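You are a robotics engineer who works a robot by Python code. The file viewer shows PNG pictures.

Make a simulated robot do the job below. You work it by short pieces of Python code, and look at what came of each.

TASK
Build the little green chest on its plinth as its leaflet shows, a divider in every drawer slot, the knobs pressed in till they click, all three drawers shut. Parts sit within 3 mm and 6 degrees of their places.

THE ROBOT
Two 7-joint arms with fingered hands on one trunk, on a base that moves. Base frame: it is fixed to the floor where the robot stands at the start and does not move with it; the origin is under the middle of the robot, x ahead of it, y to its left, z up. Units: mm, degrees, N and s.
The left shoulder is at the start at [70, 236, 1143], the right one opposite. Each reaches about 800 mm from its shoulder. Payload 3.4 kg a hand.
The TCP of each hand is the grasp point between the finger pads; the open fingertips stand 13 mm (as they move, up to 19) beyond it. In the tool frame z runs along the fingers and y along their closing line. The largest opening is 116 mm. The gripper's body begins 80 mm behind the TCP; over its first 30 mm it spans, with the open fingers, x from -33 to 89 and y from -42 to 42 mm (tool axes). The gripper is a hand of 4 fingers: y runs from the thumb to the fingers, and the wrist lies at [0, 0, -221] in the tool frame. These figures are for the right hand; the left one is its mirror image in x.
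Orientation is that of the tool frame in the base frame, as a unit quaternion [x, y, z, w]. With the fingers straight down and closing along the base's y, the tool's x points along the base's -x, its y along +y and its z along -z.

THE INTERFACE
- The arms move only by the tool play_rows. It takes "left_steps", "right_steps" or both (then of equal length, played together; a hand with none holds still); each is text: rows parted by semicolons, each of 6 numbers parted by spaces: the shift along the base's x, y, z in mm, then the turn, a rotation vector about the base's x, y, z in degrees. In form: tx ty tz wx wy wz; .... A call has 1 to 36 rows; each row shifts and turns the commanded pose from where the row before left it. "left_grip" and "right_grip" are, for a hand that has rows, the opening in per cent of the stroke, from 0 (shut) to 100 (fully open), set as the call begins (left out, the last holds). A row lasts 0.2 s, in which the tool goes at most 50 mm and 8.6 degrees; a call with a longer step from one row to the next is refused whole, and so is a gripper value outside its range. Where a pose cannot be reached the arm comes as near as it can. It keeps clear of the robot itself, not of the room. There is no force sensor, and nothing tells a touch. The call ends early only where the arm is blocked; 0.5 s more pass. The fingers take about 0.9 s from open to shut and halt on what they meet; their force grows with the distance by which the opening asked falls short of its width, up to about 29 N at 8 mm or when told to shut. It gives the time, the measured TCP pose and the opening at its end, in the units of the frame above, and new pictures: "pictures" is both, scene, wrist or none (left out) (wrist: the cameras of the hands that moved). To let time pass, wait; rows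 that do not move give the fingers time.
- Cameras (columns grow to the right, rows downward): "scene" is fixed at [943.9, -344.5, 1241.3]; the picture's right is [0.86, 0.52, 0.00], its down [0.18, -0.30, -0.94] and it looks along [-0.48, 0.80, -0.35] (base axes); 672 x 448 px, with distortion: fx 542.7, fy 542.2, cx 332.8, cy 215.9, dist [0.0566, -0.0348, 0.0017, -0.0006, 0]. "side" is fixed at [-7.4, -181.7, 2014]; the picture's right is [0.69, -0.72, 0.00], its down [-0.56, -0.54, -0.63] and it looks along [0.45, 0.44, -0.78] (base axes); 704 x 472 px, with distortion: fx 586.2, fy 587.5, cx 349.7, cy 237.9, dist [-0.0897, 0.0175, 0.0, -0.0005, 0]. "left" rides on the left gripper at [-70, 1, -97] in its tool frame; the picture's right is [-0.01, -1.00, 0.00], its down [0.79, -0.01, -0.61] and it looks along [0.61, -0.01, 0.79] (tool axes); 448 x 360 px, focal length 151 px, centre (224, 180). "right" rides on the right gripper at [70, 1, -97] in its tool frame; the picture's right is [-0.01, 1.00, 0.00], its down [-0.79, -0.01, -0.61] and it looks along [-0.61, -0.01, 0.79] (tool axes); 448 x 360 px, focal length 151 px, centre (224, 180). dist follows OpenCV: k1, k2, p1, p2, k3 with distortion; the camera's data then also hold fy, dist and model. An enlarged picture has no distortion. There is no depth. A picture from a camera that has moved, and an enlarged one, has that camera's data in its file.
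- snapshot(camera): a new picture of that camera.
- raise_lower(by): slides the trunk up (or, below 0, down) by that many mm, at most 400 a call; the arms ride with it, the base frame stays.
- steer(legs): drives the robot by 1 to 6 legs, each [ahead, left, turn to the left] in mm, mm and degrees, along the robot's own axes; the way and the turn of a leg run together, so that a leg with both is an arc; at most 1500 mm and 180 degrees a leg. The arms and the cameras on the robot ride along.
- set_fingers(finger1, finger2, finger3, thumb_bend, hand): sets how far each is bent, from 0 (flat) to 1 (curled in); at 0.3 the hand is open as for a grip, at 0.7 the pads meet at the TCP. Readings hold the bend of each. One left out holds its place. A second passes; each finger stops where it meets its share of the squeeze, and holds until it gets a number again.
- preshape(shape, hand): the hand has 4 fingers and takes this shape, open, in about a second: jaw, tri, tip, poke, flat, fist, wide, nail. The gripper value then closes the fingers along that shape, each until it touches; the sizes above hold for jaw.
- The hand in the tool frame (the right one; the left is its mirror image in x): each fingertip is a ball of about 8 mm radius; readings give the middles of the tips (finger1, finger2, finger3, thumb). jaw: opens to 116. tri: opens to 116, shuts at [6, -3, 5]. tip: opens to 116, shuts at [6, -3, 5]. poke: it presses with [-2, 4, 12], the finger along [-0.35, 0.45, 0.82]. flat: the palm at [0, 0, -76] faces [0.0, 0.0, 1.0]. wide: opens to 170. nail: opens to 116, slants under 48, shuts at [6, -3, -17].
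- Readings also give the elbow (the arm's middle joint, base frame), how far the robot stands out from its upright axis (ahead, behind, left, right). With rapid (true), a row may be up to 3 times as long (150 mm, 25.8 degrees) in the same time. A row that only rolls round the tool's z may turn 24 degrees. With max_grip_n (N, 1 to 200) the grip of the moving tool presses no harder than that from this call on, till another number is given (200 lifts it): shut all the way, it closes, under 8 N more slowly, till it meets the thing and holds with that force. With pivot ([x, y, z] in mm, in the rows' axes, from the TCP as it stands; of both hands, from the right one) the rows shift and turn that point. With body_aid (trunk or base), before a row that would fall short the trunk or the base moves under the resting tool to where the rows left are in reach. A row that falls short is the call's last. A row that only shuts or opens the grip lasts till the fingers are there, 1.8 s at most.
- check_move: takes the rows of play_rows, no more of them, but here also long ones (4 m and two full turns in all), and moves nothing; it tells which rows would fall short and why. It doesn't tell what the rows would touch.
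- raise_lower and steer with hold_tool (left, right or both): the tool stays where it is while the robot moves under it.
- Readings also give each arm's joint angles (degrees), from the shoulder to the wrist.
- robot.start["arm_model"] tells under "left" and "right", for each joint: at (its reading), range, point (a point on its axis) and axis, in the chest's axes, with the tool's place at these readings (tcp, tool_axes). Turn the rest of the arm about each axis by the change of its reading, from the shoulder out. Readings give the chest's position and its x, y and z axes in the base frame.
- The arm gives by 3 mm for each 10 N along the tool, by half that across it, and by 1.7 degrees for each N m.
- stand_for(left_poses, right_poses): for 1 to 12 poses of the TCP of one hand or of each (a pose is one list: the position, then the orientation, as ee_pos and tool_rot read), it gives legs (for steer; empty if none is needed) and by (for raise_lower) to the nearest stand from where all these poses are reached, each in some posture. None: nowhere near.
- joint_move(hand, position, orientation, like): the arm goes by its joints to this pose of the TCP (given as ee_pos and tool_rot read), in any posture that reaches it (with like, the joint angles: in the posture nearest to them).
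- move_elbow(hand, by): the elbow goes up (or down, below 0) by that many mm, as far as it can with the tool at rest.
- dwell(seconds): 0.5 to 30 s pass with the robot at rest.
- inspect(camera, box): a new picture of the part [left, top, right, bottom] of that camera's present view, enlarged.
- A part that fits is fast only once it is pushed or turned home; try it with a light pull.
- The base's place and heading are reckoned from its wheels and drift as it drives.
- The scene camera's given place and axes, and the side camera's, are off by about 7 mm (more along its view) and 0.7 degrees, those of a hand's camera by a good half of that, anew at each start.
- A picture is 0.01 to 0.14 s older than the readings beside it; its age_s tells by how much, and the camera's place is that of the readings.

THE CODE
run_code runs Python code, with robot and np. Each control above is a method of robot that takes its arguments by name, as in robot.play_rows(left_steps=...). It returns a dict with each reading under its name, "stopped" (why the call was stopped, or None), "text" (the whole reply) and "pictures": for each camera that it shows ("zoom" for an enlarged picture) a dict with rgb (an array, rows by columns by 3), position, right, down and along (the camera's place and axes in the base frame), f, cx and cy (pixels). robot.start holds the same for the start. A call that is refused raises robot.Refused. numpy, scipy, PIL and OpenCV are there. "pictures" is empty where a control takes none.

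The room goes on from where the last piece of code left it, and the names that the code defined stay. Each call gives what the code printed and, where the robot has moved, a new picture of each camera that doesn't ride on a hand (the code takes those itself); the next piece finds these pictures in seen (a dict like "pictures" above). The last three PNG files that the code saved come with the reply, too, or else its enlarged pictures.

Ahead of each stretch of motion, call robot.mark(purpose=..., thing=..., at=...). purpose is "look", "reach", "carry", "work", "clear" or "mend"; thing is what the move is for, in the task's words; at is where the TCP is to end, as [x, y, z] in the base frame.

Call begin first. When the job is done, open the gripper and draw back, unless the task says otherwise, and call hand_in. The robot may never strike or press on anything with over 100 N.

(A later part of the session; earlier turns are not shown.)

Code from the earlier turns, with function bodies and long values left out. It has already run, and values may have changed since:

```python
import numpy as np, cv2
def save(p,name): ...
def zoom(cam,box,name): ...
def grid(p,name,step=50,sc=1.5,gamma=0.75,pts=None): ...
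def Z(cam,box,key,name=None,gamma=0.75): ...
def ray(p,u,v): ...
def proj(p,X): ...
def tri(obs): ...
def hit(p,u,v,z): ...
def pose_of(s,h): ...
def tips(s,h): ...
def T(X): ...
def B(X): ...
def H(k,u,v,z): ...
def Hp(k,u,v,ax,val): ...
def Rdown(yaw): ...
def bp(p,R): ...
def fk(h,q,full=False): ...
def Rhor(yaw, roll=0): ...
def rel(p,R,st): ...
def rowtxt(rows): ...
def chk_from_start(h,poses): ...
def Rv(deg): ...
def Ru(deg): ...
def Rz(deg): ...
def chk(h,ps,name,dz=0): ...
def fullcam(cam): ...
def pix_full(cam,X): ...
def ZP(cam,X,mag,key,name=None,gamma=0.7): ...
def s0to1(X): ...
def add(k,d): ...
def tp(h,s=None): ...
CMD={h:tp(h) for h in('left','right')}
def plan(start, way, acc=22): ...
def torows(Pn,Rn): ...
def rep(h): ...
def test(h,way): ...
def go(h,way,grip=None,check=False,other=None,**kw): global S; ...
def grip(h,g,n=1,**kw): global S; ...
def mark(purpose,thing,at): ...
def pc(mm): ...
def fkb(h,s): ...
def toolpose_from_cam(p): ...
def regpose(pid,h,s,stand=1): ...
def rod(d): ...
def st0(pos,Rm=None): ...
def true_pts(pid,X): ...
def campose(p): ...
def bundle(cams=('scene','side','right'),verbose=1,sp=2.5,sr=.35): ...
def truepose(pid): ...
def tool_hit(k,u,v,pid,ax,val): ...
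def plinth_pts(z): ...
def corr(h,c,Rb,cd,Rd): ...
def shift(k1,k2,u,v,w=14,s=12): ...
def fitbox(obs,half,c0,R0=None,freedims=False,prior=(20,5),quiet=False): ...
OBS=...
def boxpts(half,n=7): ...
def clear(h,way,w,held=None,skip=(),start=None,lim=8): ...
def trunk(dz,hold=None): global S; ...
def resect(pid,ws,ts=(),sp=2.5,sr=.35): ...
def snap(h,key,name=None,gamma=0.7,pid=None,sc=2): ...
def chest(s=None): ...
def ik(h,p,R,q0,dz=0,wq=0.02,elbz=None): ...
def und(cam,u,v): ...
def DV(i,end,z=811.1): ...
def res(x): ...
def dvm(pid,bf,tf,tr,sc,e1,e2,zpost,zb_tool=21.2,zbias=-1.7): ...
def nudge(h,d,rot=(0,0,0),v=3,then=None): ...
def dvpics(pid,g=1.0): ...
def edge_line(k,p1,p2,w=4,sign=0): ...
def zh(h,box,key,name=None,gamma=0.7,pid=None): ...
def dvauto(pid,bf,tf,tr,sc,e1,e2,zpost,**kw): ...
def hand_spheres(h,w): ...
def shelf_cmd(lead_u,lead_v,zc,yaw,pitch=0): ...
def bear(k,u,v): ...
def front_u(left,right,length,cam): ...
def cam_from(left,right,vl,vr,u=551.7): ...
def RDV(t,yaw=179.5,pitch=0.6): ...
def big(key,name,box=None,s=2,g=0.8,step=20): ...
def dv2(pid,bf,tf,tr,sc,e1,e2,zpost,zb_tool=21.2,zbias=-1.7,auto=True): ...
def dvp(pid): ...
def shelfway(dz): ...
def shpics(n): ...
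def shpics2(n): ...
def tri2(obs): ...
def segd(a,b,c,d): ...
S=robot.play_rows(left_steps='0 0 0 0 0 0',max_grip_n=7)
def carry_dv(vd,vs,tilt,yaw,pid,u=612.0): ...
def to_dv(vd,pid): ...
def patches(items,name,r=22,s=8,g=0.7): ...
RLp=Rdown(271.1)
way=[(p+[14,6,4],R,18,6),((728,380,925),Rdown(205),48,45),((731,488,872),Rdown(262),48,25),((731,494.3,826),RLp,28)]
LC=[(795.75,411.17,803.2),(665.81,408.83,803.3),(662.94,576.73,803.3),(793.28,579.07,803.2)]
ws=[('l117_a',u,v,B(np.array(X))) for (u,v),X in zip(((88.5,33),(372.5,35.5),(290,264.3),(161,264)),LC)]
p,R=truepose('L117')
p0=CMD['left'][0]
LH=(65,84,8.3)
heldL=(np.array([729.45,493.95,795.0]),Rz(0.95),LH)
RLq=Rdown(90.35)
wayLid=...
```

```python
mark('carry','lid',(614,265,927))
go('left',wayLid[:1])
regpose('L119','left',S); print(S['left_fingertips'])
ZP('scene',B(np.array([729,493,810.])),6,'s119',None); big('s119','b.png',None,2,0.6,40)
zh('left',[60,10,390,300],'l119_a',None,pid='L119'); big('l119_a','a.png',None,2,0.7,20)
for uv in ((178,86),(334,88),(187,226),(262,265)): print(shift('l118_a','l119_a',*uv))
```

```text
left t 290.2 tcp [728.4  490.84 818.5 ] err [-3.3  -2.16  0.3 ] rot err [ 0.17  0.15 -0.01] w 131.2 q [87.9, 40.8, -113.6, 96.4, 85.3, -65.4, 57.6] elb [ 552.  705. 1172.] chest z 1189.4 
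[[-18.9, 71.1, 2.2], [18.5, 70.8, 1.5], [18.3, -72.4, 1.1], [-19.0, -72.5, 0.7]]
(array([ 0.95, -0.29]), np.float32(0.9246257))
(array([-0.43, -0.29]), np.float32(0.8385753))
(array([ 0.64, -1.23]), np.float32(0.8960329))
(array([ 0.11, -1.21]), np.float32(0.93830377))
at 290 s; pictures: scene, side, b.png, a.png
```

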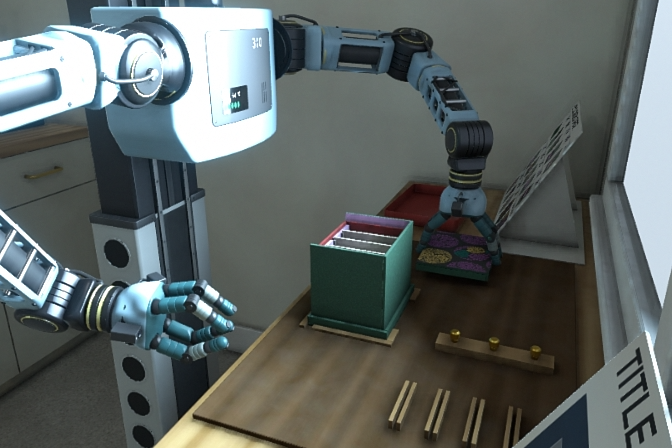

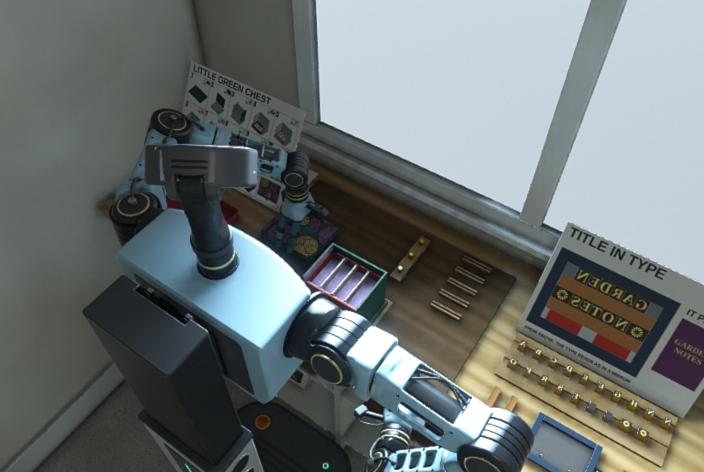

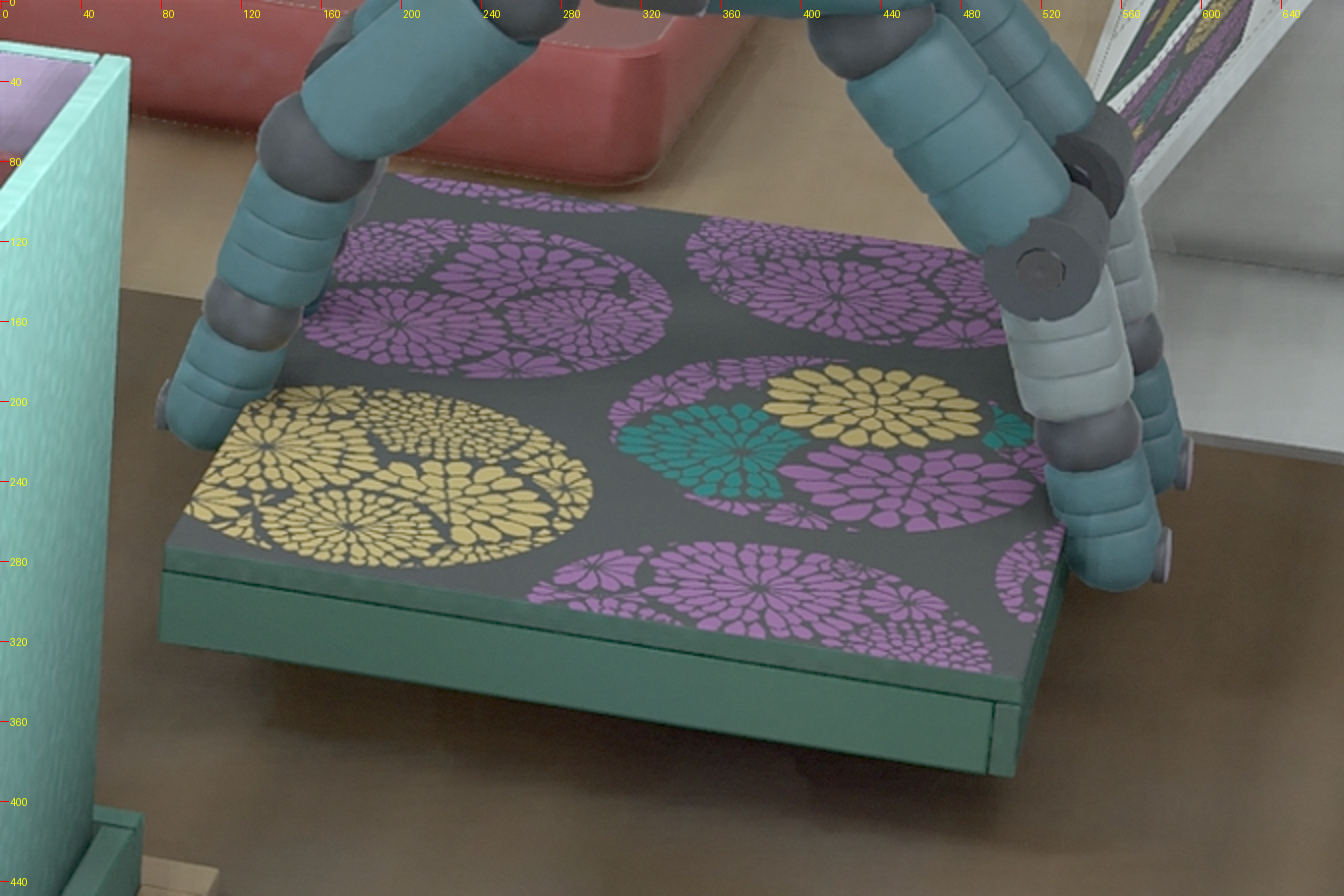

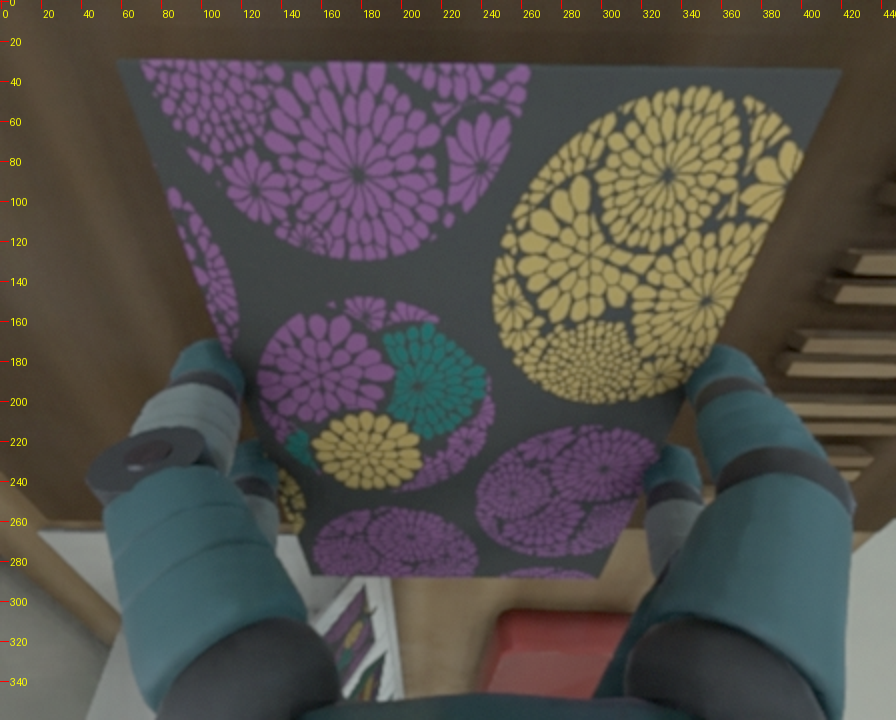

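```python
print(Hp('s119',557,271,1,473.5),Hp('s119',106,202,1,473.5),Hp('s119',511,339,1,410.5),Hp('s119',82,272,1,408))
S=robot.dwell(seconds=1.5)
zh('left',[60,10,390,300],'l120_a',None,pid='L119')
for uv in ((178,86),(334,88),(187,226),(262,265)): print(shift('l119_a','l120_a',*uv))
print(S['left_fingertips'],S['left_width'])
```

```text
[801.06 473.5  814.31] [656.48 473.5  814.58] [794.73 410.5  818.33] [664.69 408.   819.05]
(array([ 0.  , -0.01]), np.float32(0.9955344))
(array([0., 0.]), np.float32(0.9988606))
(array([ 0.02, -0.03]), np.float32(0.9987828))
(array([ 0., -0.]), np.float32(0.991814))
[[-18.9, 71.1, 2.2], [18.5, 70.8, 1.5], [18.3, -72.4, 1.1], [-19.0, -72.5, 0.7]] 131.2
at 292 s; pictures: scene, side, 843_zoom.png
```

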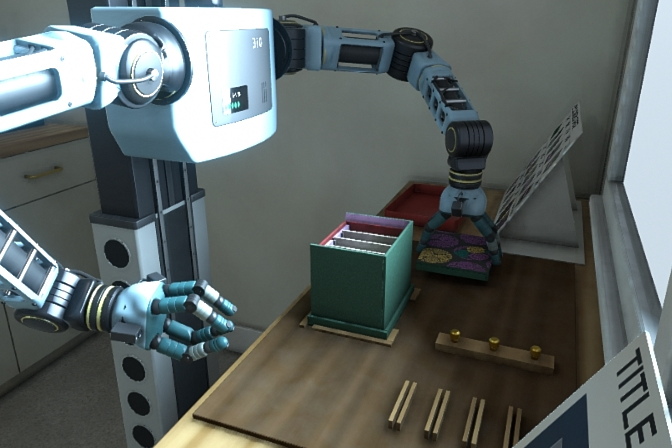

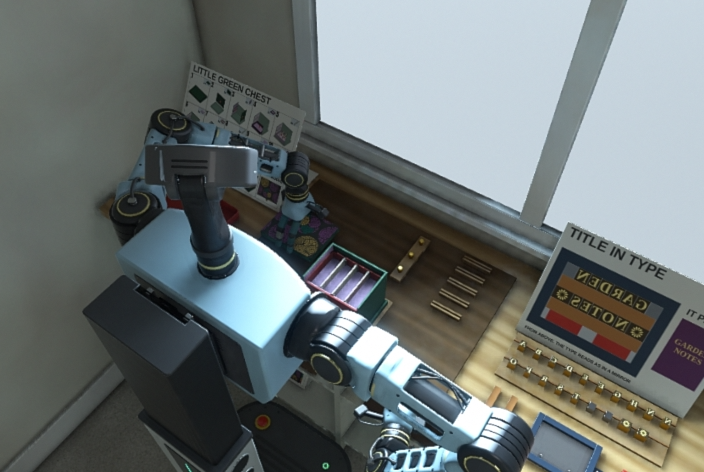

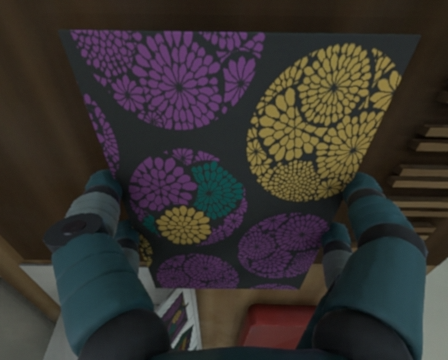

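```python
wayLid=[(p0+[0,0,100],Rdown(245),36,35),((712,470,975),Rdown(195),44,35),((655,350,978),Rdown(135),44,40),((615,268,970),Rdown(95),34,12),((613.5,265.5,947),RLq,14)]
go('left',wayLid,check=True)
def lidpics(n):
    ZP('scene',B(np.array([612,250,925.])),5.2,'sc%d'%n,None); ZP('side',B(np.array([612,262,925.])),5.4,'sd%d'%n,None)
    big('sc%d'%n,'a.png',None,2,0.7,40); big('sd%d'%n,'b.png',None,2,0.7,40)
lidpics(121); regpose('L121','left',S); print(S['left_fingertips'])
zh('left',[60,10,390,300],'l121_a',None,pid='L121'); big('l121_a','c.png',None,2,0.7,20)
```

```text
left t 297.9 tcp [612.33 263.51 947.7 ] err [-1.17 -1.99  0.7 ] rot err [-0.16  0.01 -0.16] w 132.1 q [95.8, 10.2, -98.6, 105.1, 93.6, -81.1, -85.8] elb [ 600.  567. 1214.] chest z 1190.6 
[[-18.9, 71.1, 2.2], [18.5, 70.8, 1.5], [18.3, -72.4, 1.1], [-18.8, -70.8, 1.0]]
at 298 s; pictures: scene, side, a.png, b.png, c.png
```

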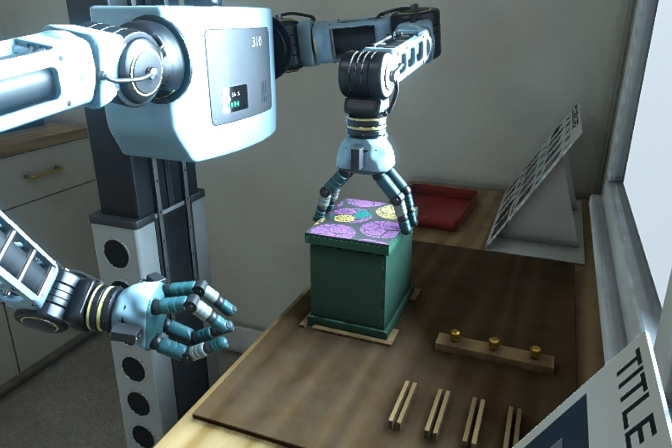

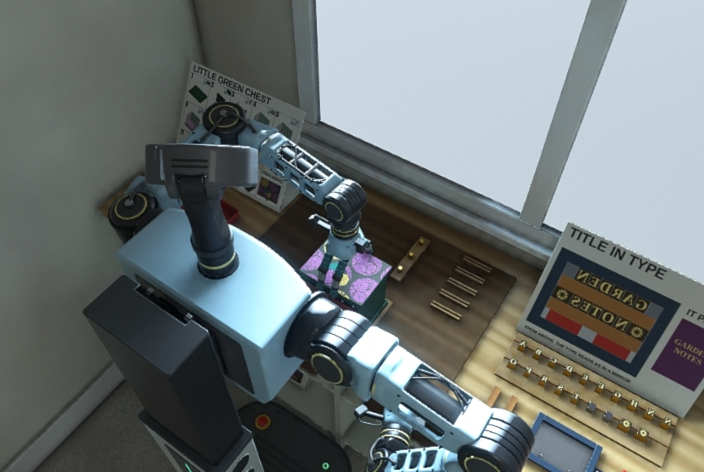

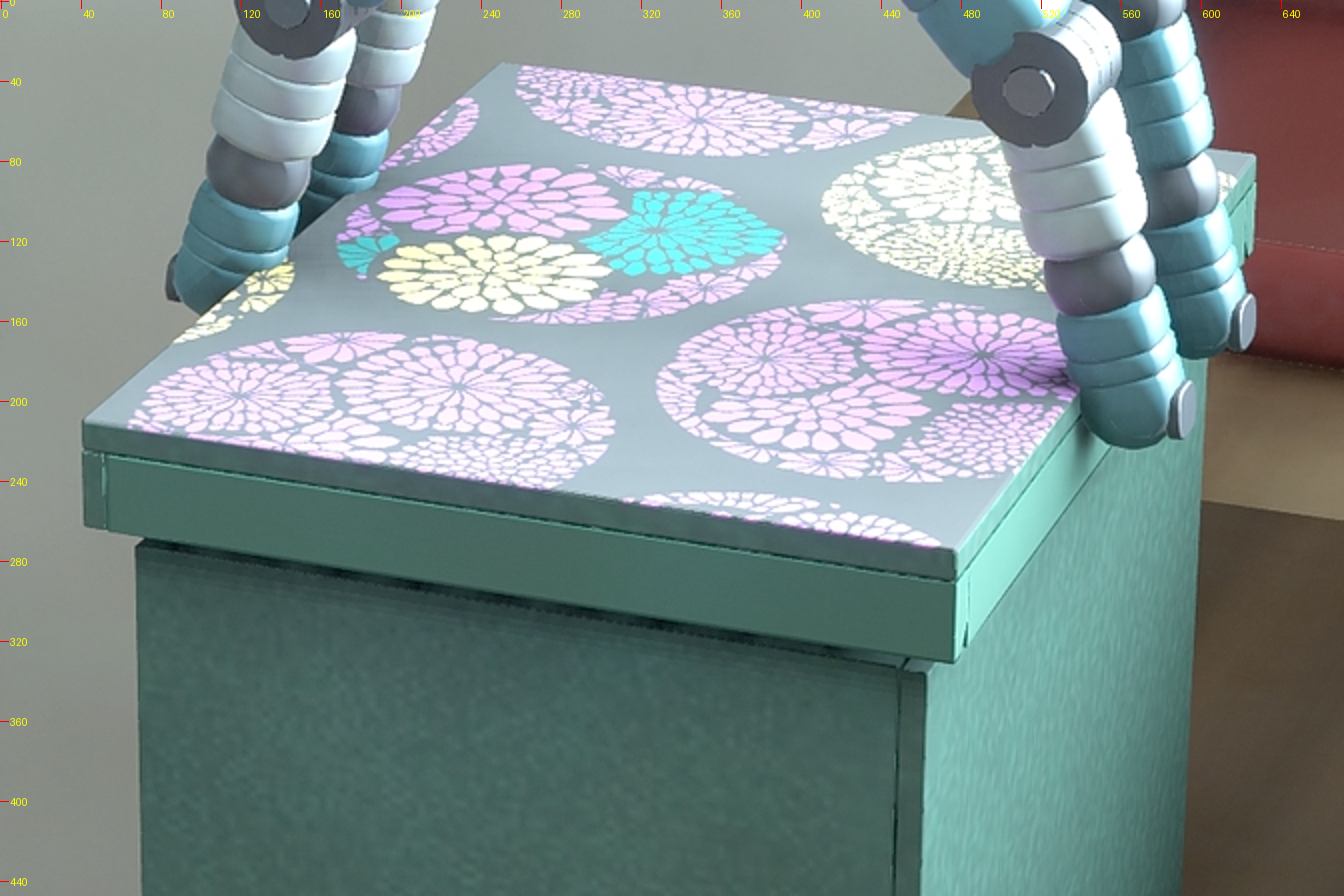

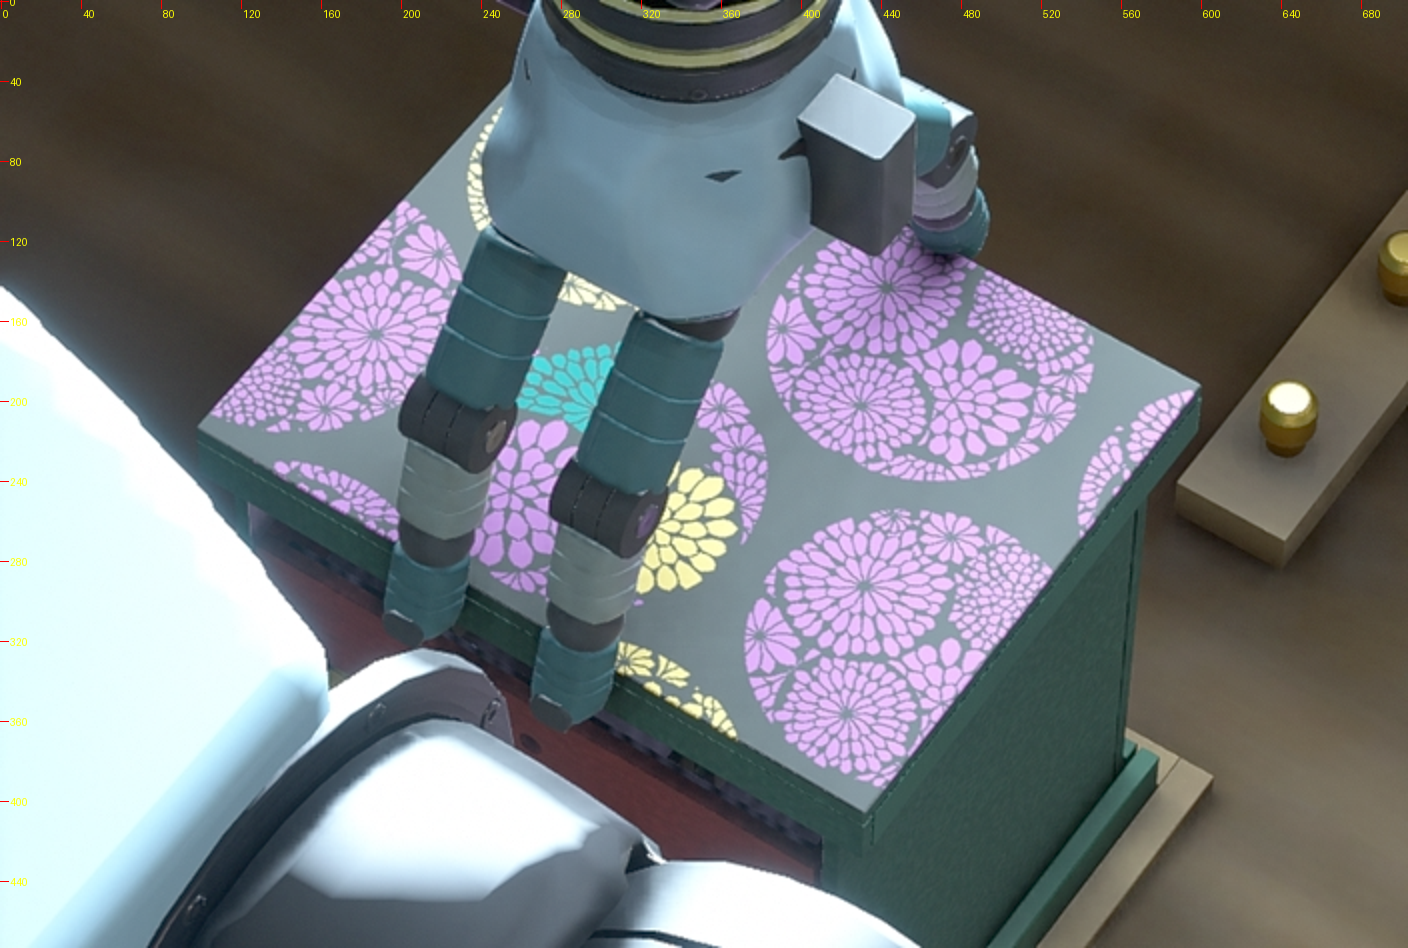

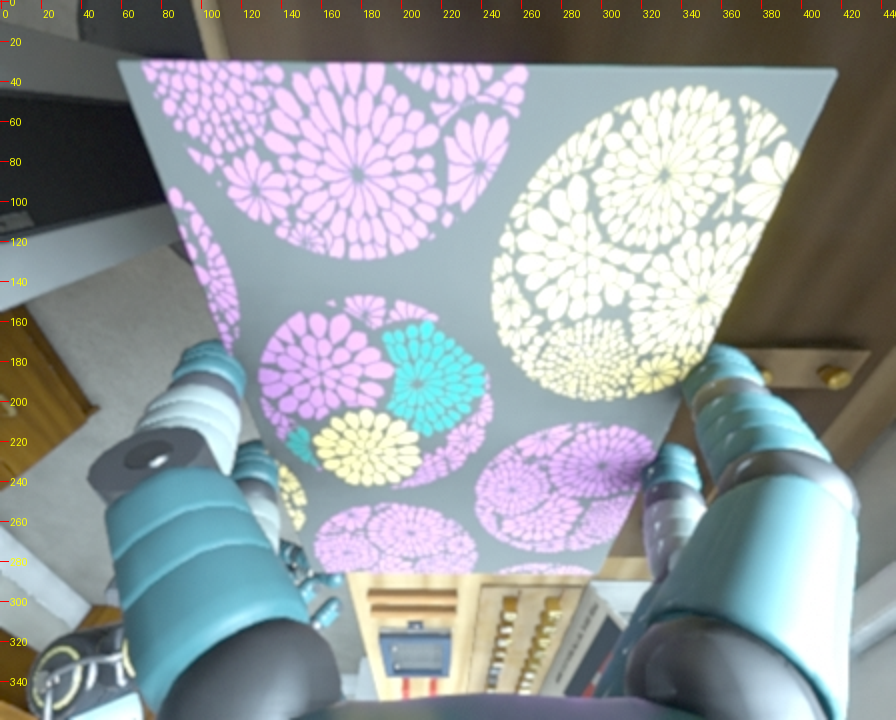

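```python
patches([('sc121',(41,210)),('sc121',(477,275)),('sc121',(251,31)),('sc121',(627,77)),('sd121',(433,407)),('sd121',(600,193)),('sd121',(99,213)),('sc121',(42,263)),('sc121',(477,331))],'a.png')
```

```text
at 298 s; pictures: a.png
```

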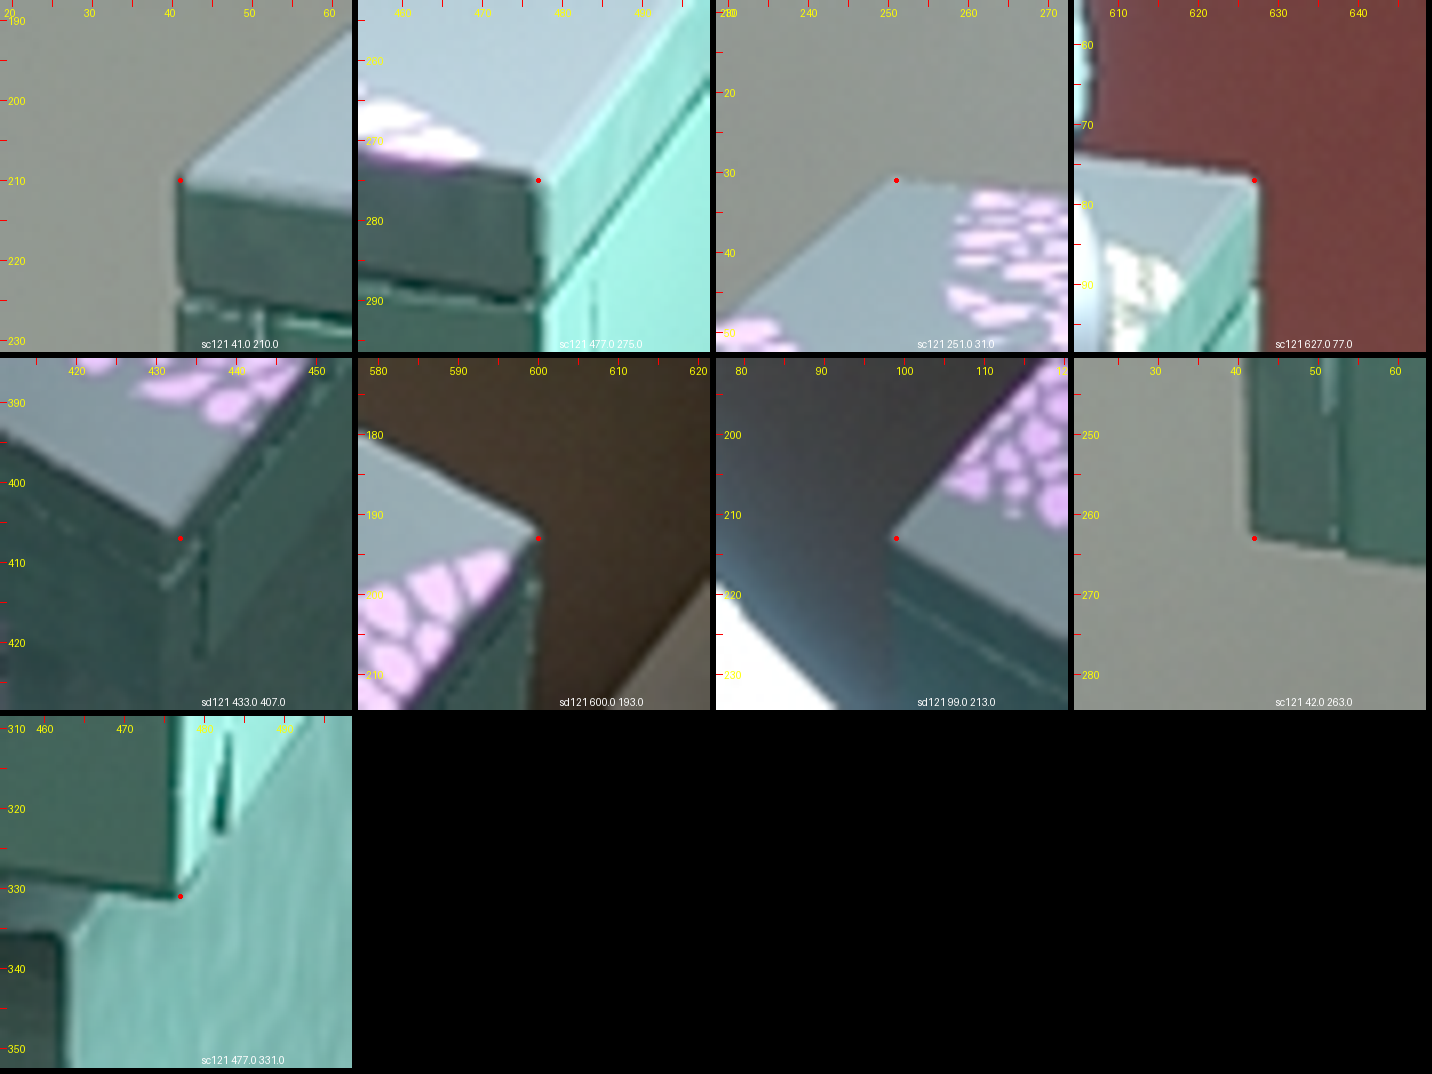

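```python
def lidfit(n,sc,sd,c0):
    sg=[(-1,-1,1),(1,-1,1),(-1,1,1),(1,1,1),(-1,-1,-1),(1,-1,-1)]
    ob=[('sc%d'%n,*uv,s) for uv,s in zip(sc,sg) if uv]+[('sd%d'%n,*uv,s) for uv,s in zip(sd,sg) if uv]
    c,R,_=fitbox(ob,LH,c0)
    for a,b in zip(sc[:3],sd):
        if a and b: print('  ',tri2([('sc%d'%n,*a),('sd%d'%n,*b)]))
    print([ (c+R.apply(np.array(s)*LH)).round(1).tolist() for s in ((-1,-1,-1),(1,-1,-1),(-1,1,-1),(1,1,-1))])
    return c,R
cl,Rl=lidfit(121,[(40.5,210),(477.5,275.3),(250.5,30.7),(627.7,76.7),(41.5,263),(476.7,331.5)],[(432.5,406.7),(600.3,192.2),(98.2,212.7)],(612,263,939))
```

```text
centre [612.   262.23 939.7 ] rot [0.66 0.07 0.23] dims [130.  168.   16.6] res [[1, 0], [0, 0], [0, 0], [0, 0], [1, 0], [0, 0], [-1, 1], [1, 1], [0, 1]]
   (array([547.51, 177.61, 947.3 ]), [[0.7, -0.5], [0.1, 0.6]])
   (array([677.35, 178.82, 947.01]), [[0.8, -0.6], [0.0, 0.7]])
   (array([546.86, 346.12, 949.04]), [[0.5, -0.4], [0.0, 0.5]])
[[547.3, 178.1, 930.5], [677.3, 178.6, 930.4], [546.6, 346.1, 932.4], [676.6, 346.6, 932.3]]
at 298 s; pictures: none, as the robot has not moved
```

```python
p,R=corr('left',cl,Rl,(612.1,264.15,934.9),Rz(0.22)); print(p-CMD['left'][0])
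go('left',[(p+[0,0,2.5],R,3,0.5),(p,R,3)])
lidpics(122)
def lidpatch(n,c,R):
    X=[c+R.apply(np.array(s)*LH) for s in ((-1,-1,1),(1,-1,1),(-1,1,1),(1,1,1),(-1,-1,-1),(1,-1,-1))]
    patches([('sc%d'%n,x) for x in X[:4]]+[('sd%d'%n,x) for x in X[:3]]+[('sc%d'%n,x) for x in X[4:]],'b.png')
lidpatch(122,np.array([612.1,264.15,934.9]),Rz(.22))
```

```text
[ 0.09  2.   -4.84]
left t 299.0 tcp [613.51 265.75 942.9 ] err [-0.08 -1.76  0.74] rot err [0.26 0.18 0.02] w 130.8 q [95.3, 10.8, -99.0, 105.7, 92.8, -80.4, -85.9] elb [ 602.  568. 1212.] chest z 1190.6
at 299 s; pictures: scene, side, a.png, b.png
```

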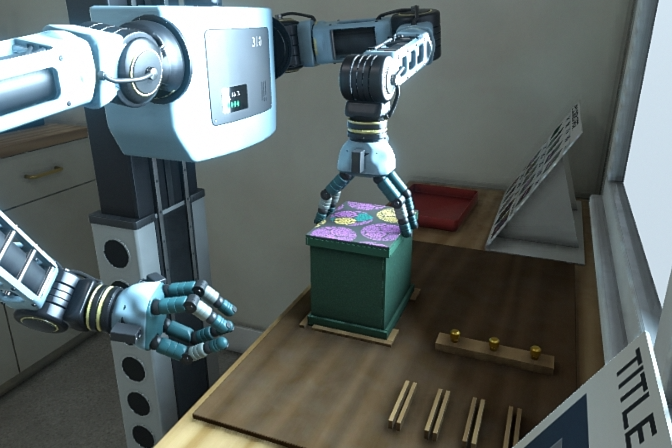

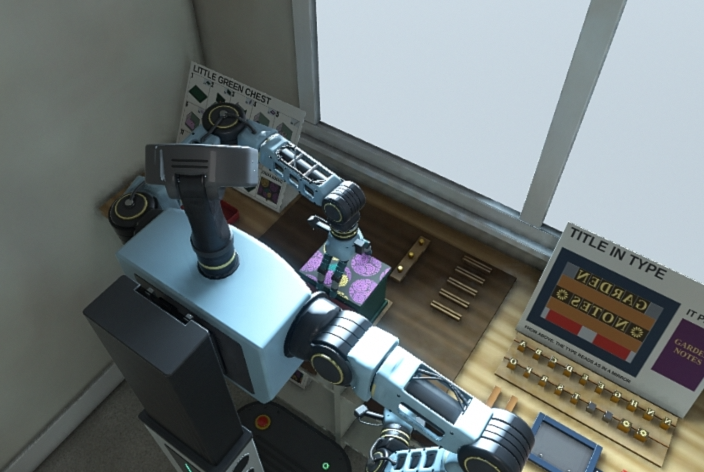

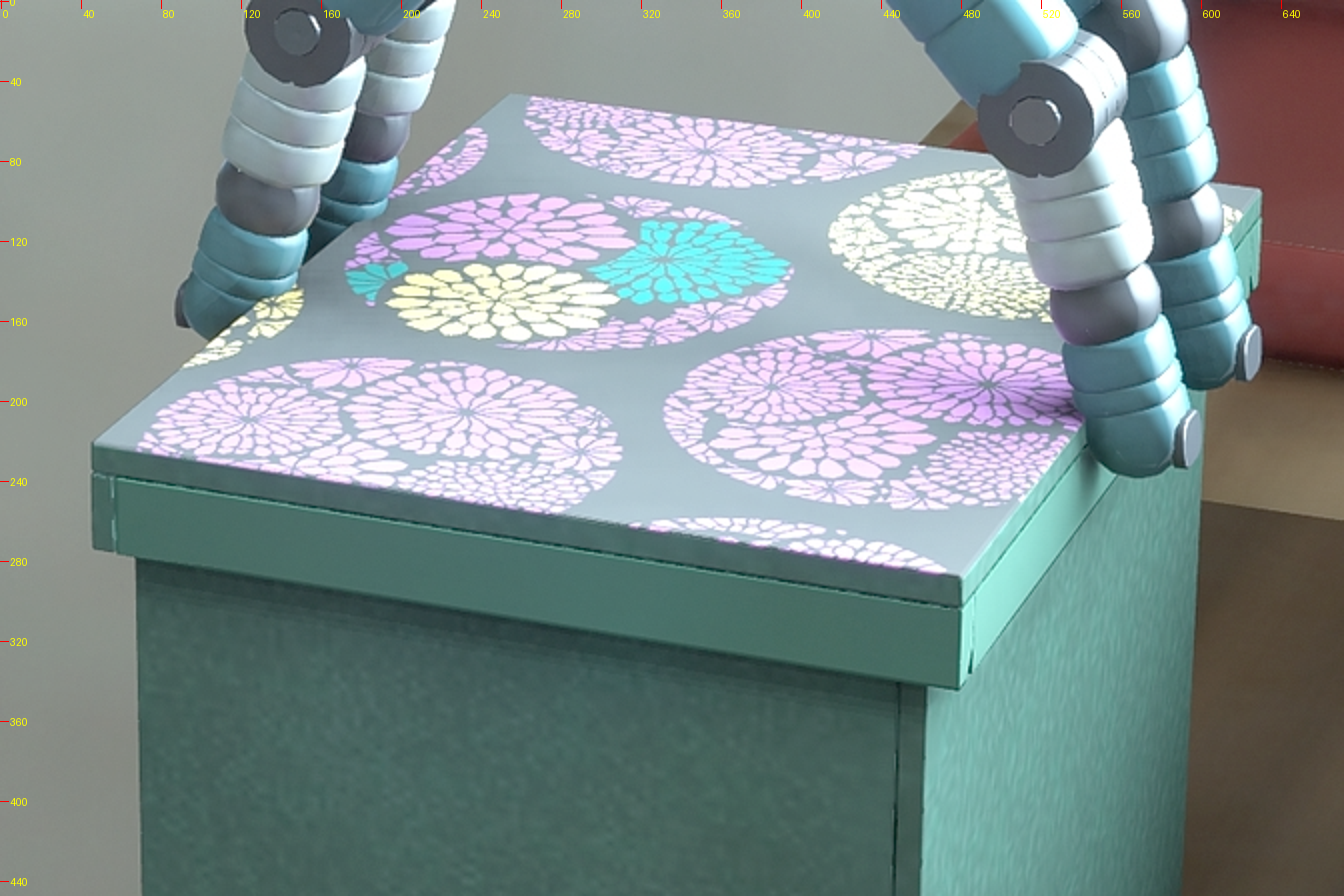

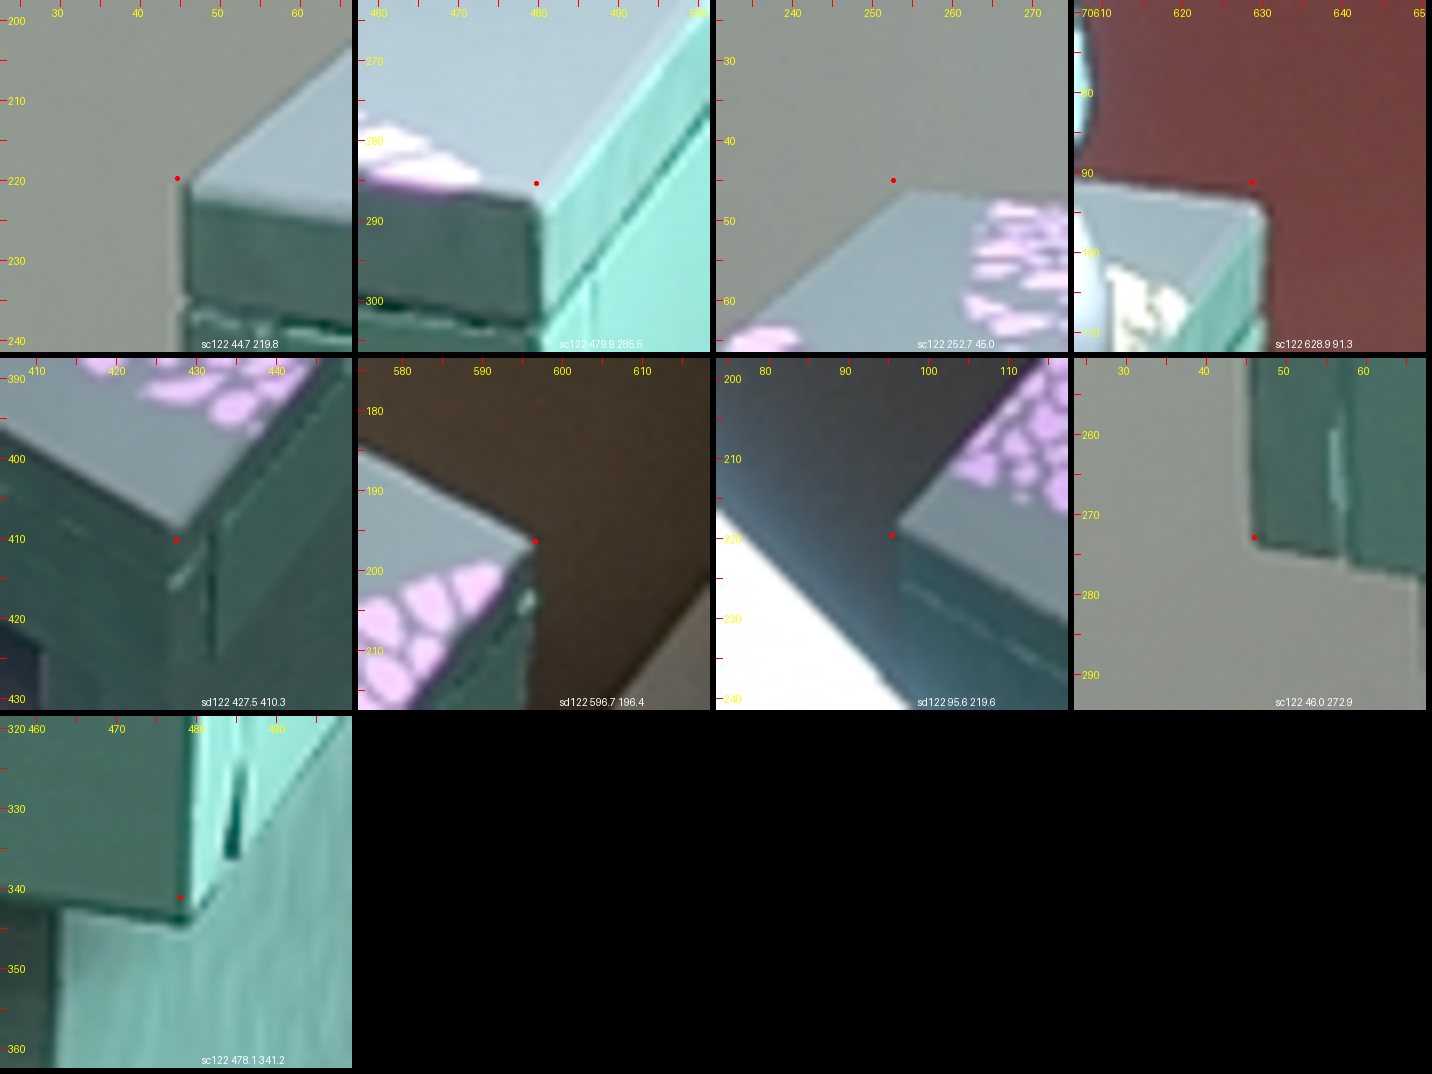

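```python
cl,Rl=lidfit(122,[(45.3,221),(480.5,288),(254.7,46),(630.5,94),(46,274),(479.5,345)],[(428,409.7),(597.2,196.7),(96,218.2)],(612,264,935))
```

```text
centre [612.55 264.1  934.39] rot [0.02 0.22 0.11] dims [130.  168.   16.6] res [[1, 0], [0, 1], [0, 0], [0, 0], [1, 0], [-1, -1], [0, 0], [0, 0], [0, 1]]
   (array([547.76, 179.87, 942.99]), [[0.4, -0.3], [0.0, 0.3]])
   (array([677.72, 180.28, 942.6 ]), [[0.2, -0.2], [0.0, 0.2]])
   (array([547.5 , 348.24, 942.93]), [[0.3, -0.2], [0.0, 0.3]])
[[547.7, 180.0, 926.3], [677.7, 180.2, 925.8], [547.4, 348.0, 926.4], [677.4, 348.2, 925.9]]
at 299 s; pictures: none, as the robot has not moved
```

```python
p,R=corr('left',cl,Rl,(612.05,264.1,934.2),Rz(0.2))
go('left',[(p,R,2,0.2),(p+[0,0,-6],R,2.5)])
lidpics(123); lidpatch(123,np.array([612.05,264.1,928.2]),Rz(.2)); print(S['left_fingertips'])
zh('left',[60,10,390,300],'l123_a',None,pid='L121')
for uv in ((178,86),(334,88),(187,226),(262,265)): print(shift('l121_a','l123_a',*uv))
```

```text
left t 300.3 tcp [612.23 266.57 938.  ] err [-0.82 -0.95  2.02] rot err [ 0.27  0.25 -0.07] w 130.7 q [94.9, 10.8, -99.5, 105.9, 92.0, -80.0, -85.6] elb [ 603.  573. 1213.] chest z 1190.6 
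[[-18.9, 71.1, 2.2], [18.5, 70.8, 1.5], [18.3, -72.4, 1.1], [-18.8, -70.8, 1.0]]
(array([0.23, 0.13]), np.float32(0.9291285))
(array([-0.47,  0.14]), np.float32(0.87757075))
(array([0.03, 0.19]), np.float32(0.95397866))
(array([-0.01,  0.27]), np.float32(0.921253))
at 300 s; pictures: scene, side, a.png, b.png
```

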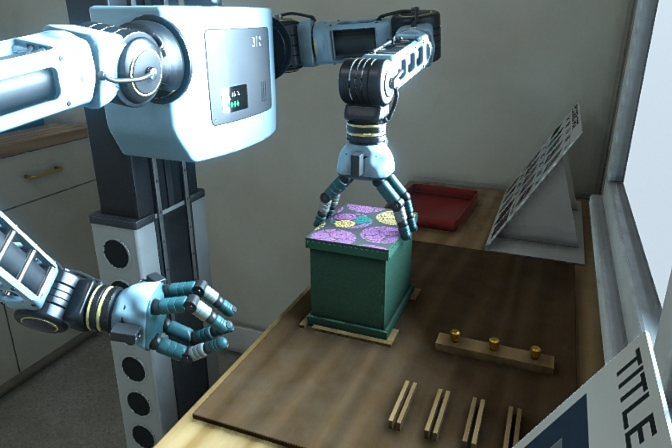

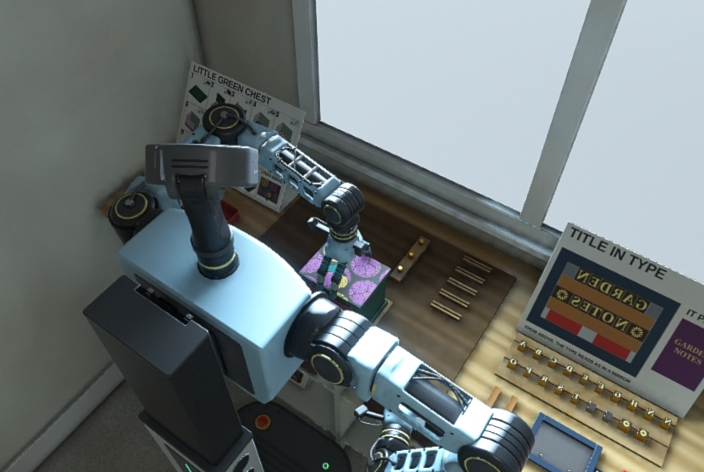

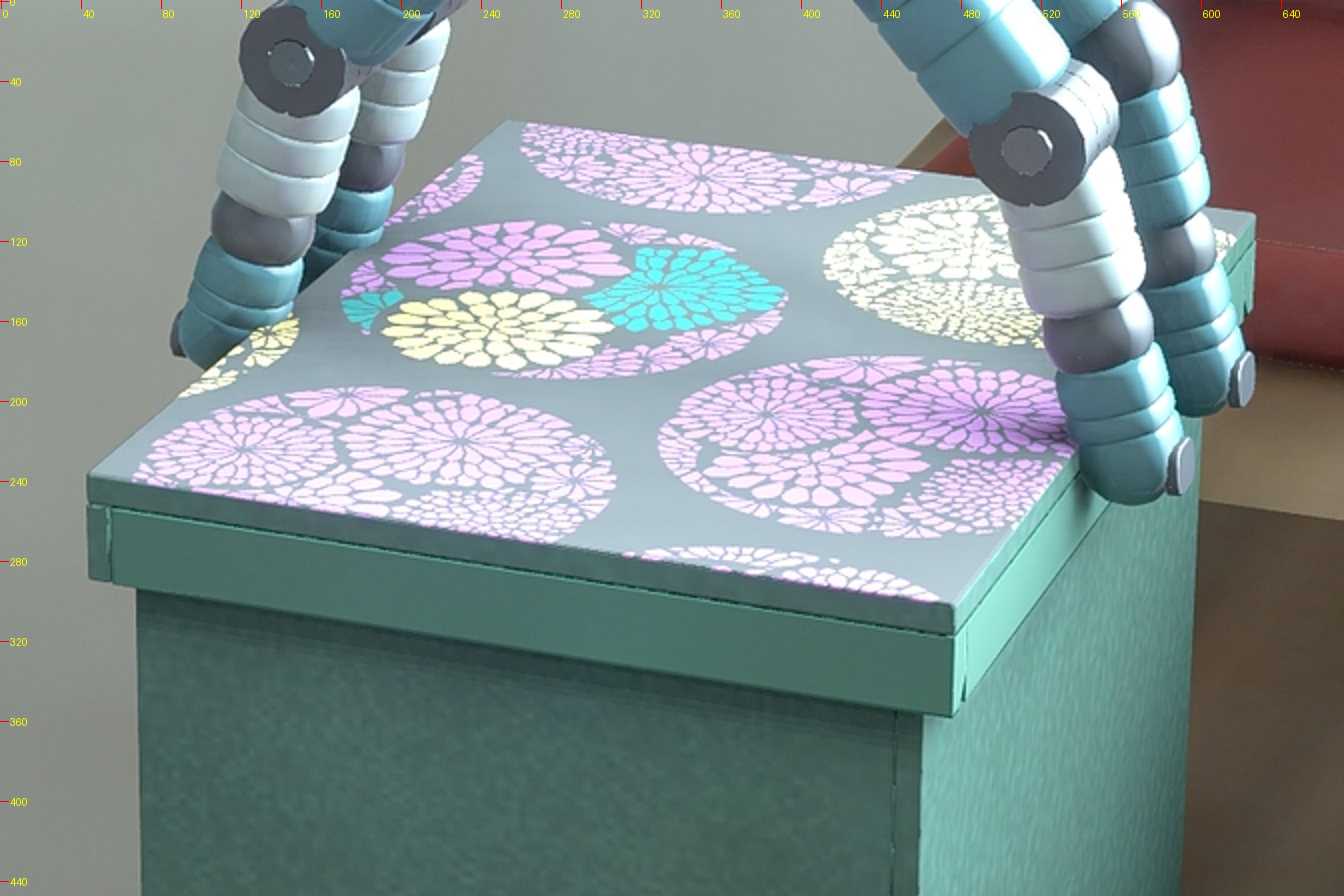

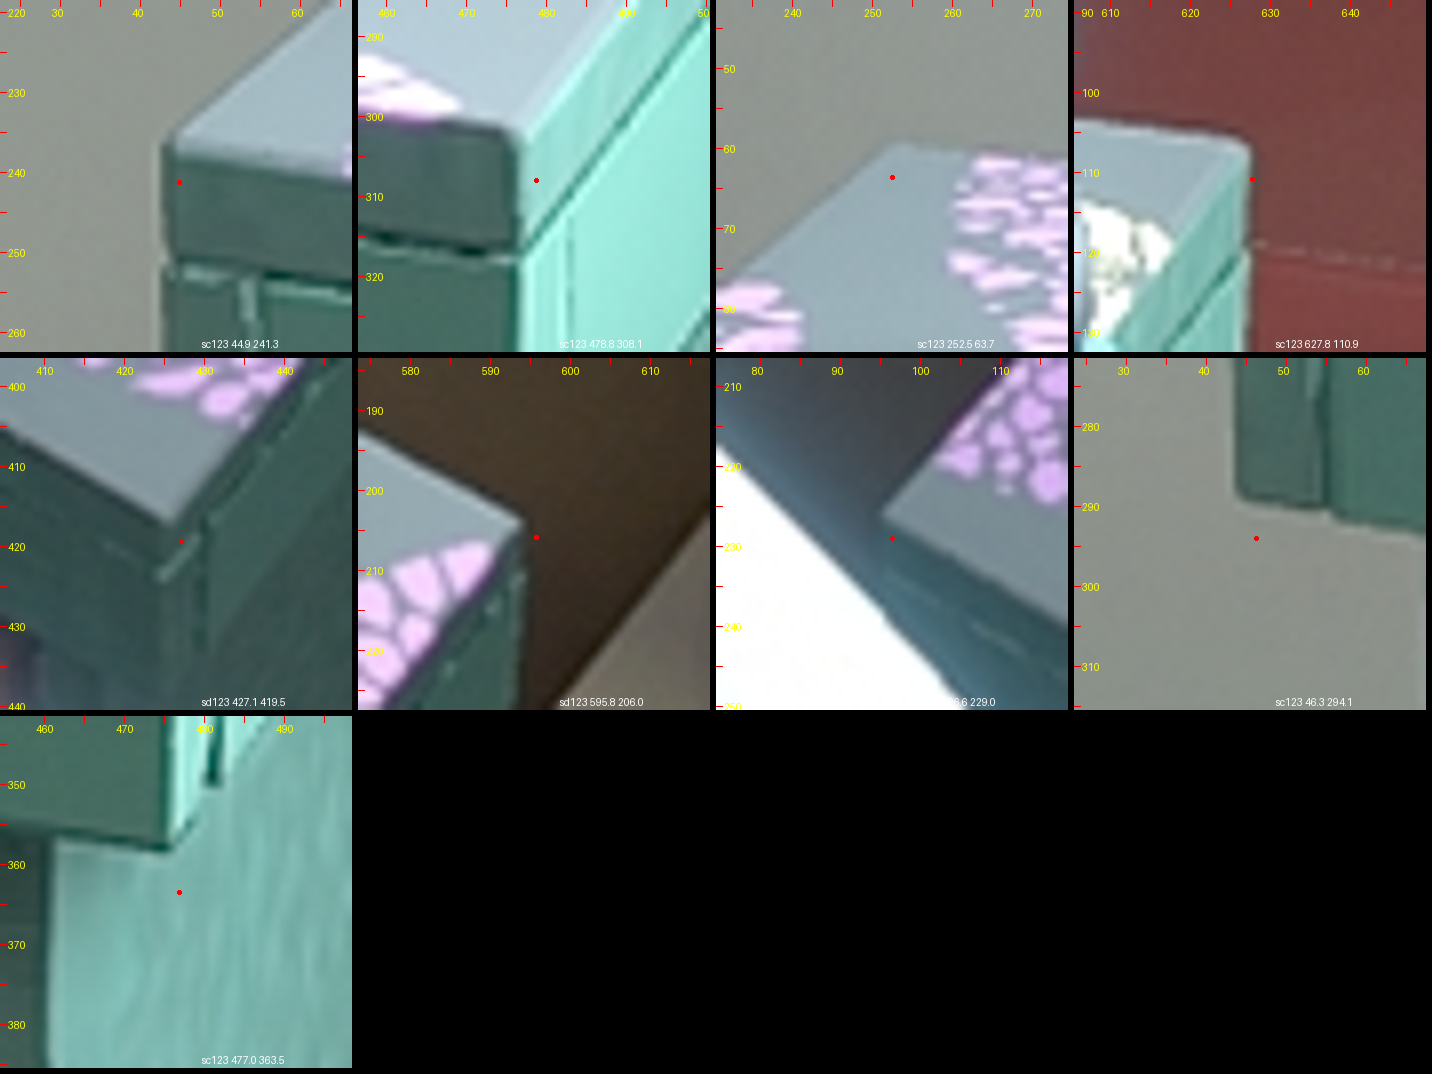

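```python
cl,Rl=lidfit(123,[(43.2,236),(476.8,302.2),(252.2,59.3),(627.5,106.2),(43.8,289),(476,358.3)],[(425.8,417.5),(594.2,204.2),(95,226)],(612,264,930))
```

```text
centre [611.62 264.43 929.69] rot [ 0.02 -0.02  0.09] dims [130.  168.   16.6] res [[0, 0], [0, 0], [0, 0], [0, 0], [1, 0], [-1, 0], [0, 1], [1, 0], [0, 1]]
   (array([546.83, 180.19, 938.07]), [[0.4, -0.3], [0.0, 0.4]])
   (array([676.67, 180.8 , 938.01]), [[0.2, -0.2], [0.0, 0.2]])
   (array([546.59, 348.46, 938.03]), [[0.5, -0.4], [0.0, 0.5]])
[[546.8, 180.3, 921.3], [676.8, 180.5, 921.4], [546.5, 348.3, 921.4], [676.5, 348.5, 921.4]]
at 300 s; pictures: none, as the robot has not moved
```

```python
nudge('left',np.array([0.9,-0.25,-0.3]),(0,0,0.1),2,then=(0,0,-7.7))
lidpics(124); lidpatch(124,np.array([612.5,264.1,920.9]),Rz(.2)); print(S['left_fingertips'])
zh('left',[60,10,390,300],'l124_a',None,pid='L121')
for uv in ((178,86),(334,88),(187,226),(262,265)): print(shift('l121_a','l124_a',*uv))
```

```text
left t 301.5 tcp [612.82 264.64 930.  ] err [-1.13 -2.62  2.02] rot err [ 0.18  0.17 -0.17] w 130.3 q [95.5, 10.3, -100.9, 105.3, 92.4, -78.5, -85.8] elb [ 605.  571. 1208.] chest z 1187.6 
[[-18.9, 71.1, 2.2], [18.5, 70.8, 1.5], [18.3, -72.4, 1.1], [-18.8, -70.8, 1.0]]
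(array([-0.04, -0.12]), np.float32(0.98586637))
(array([-1.01, -0.21]), np.float32(0.9673047))
(array([-0.14, -0.06]), np.float32(0.9549351))
(array([-0.14, -0.03]), np.float32(0.9884054))
at 301 s; pictures: scene, side, a.png, b.png
```

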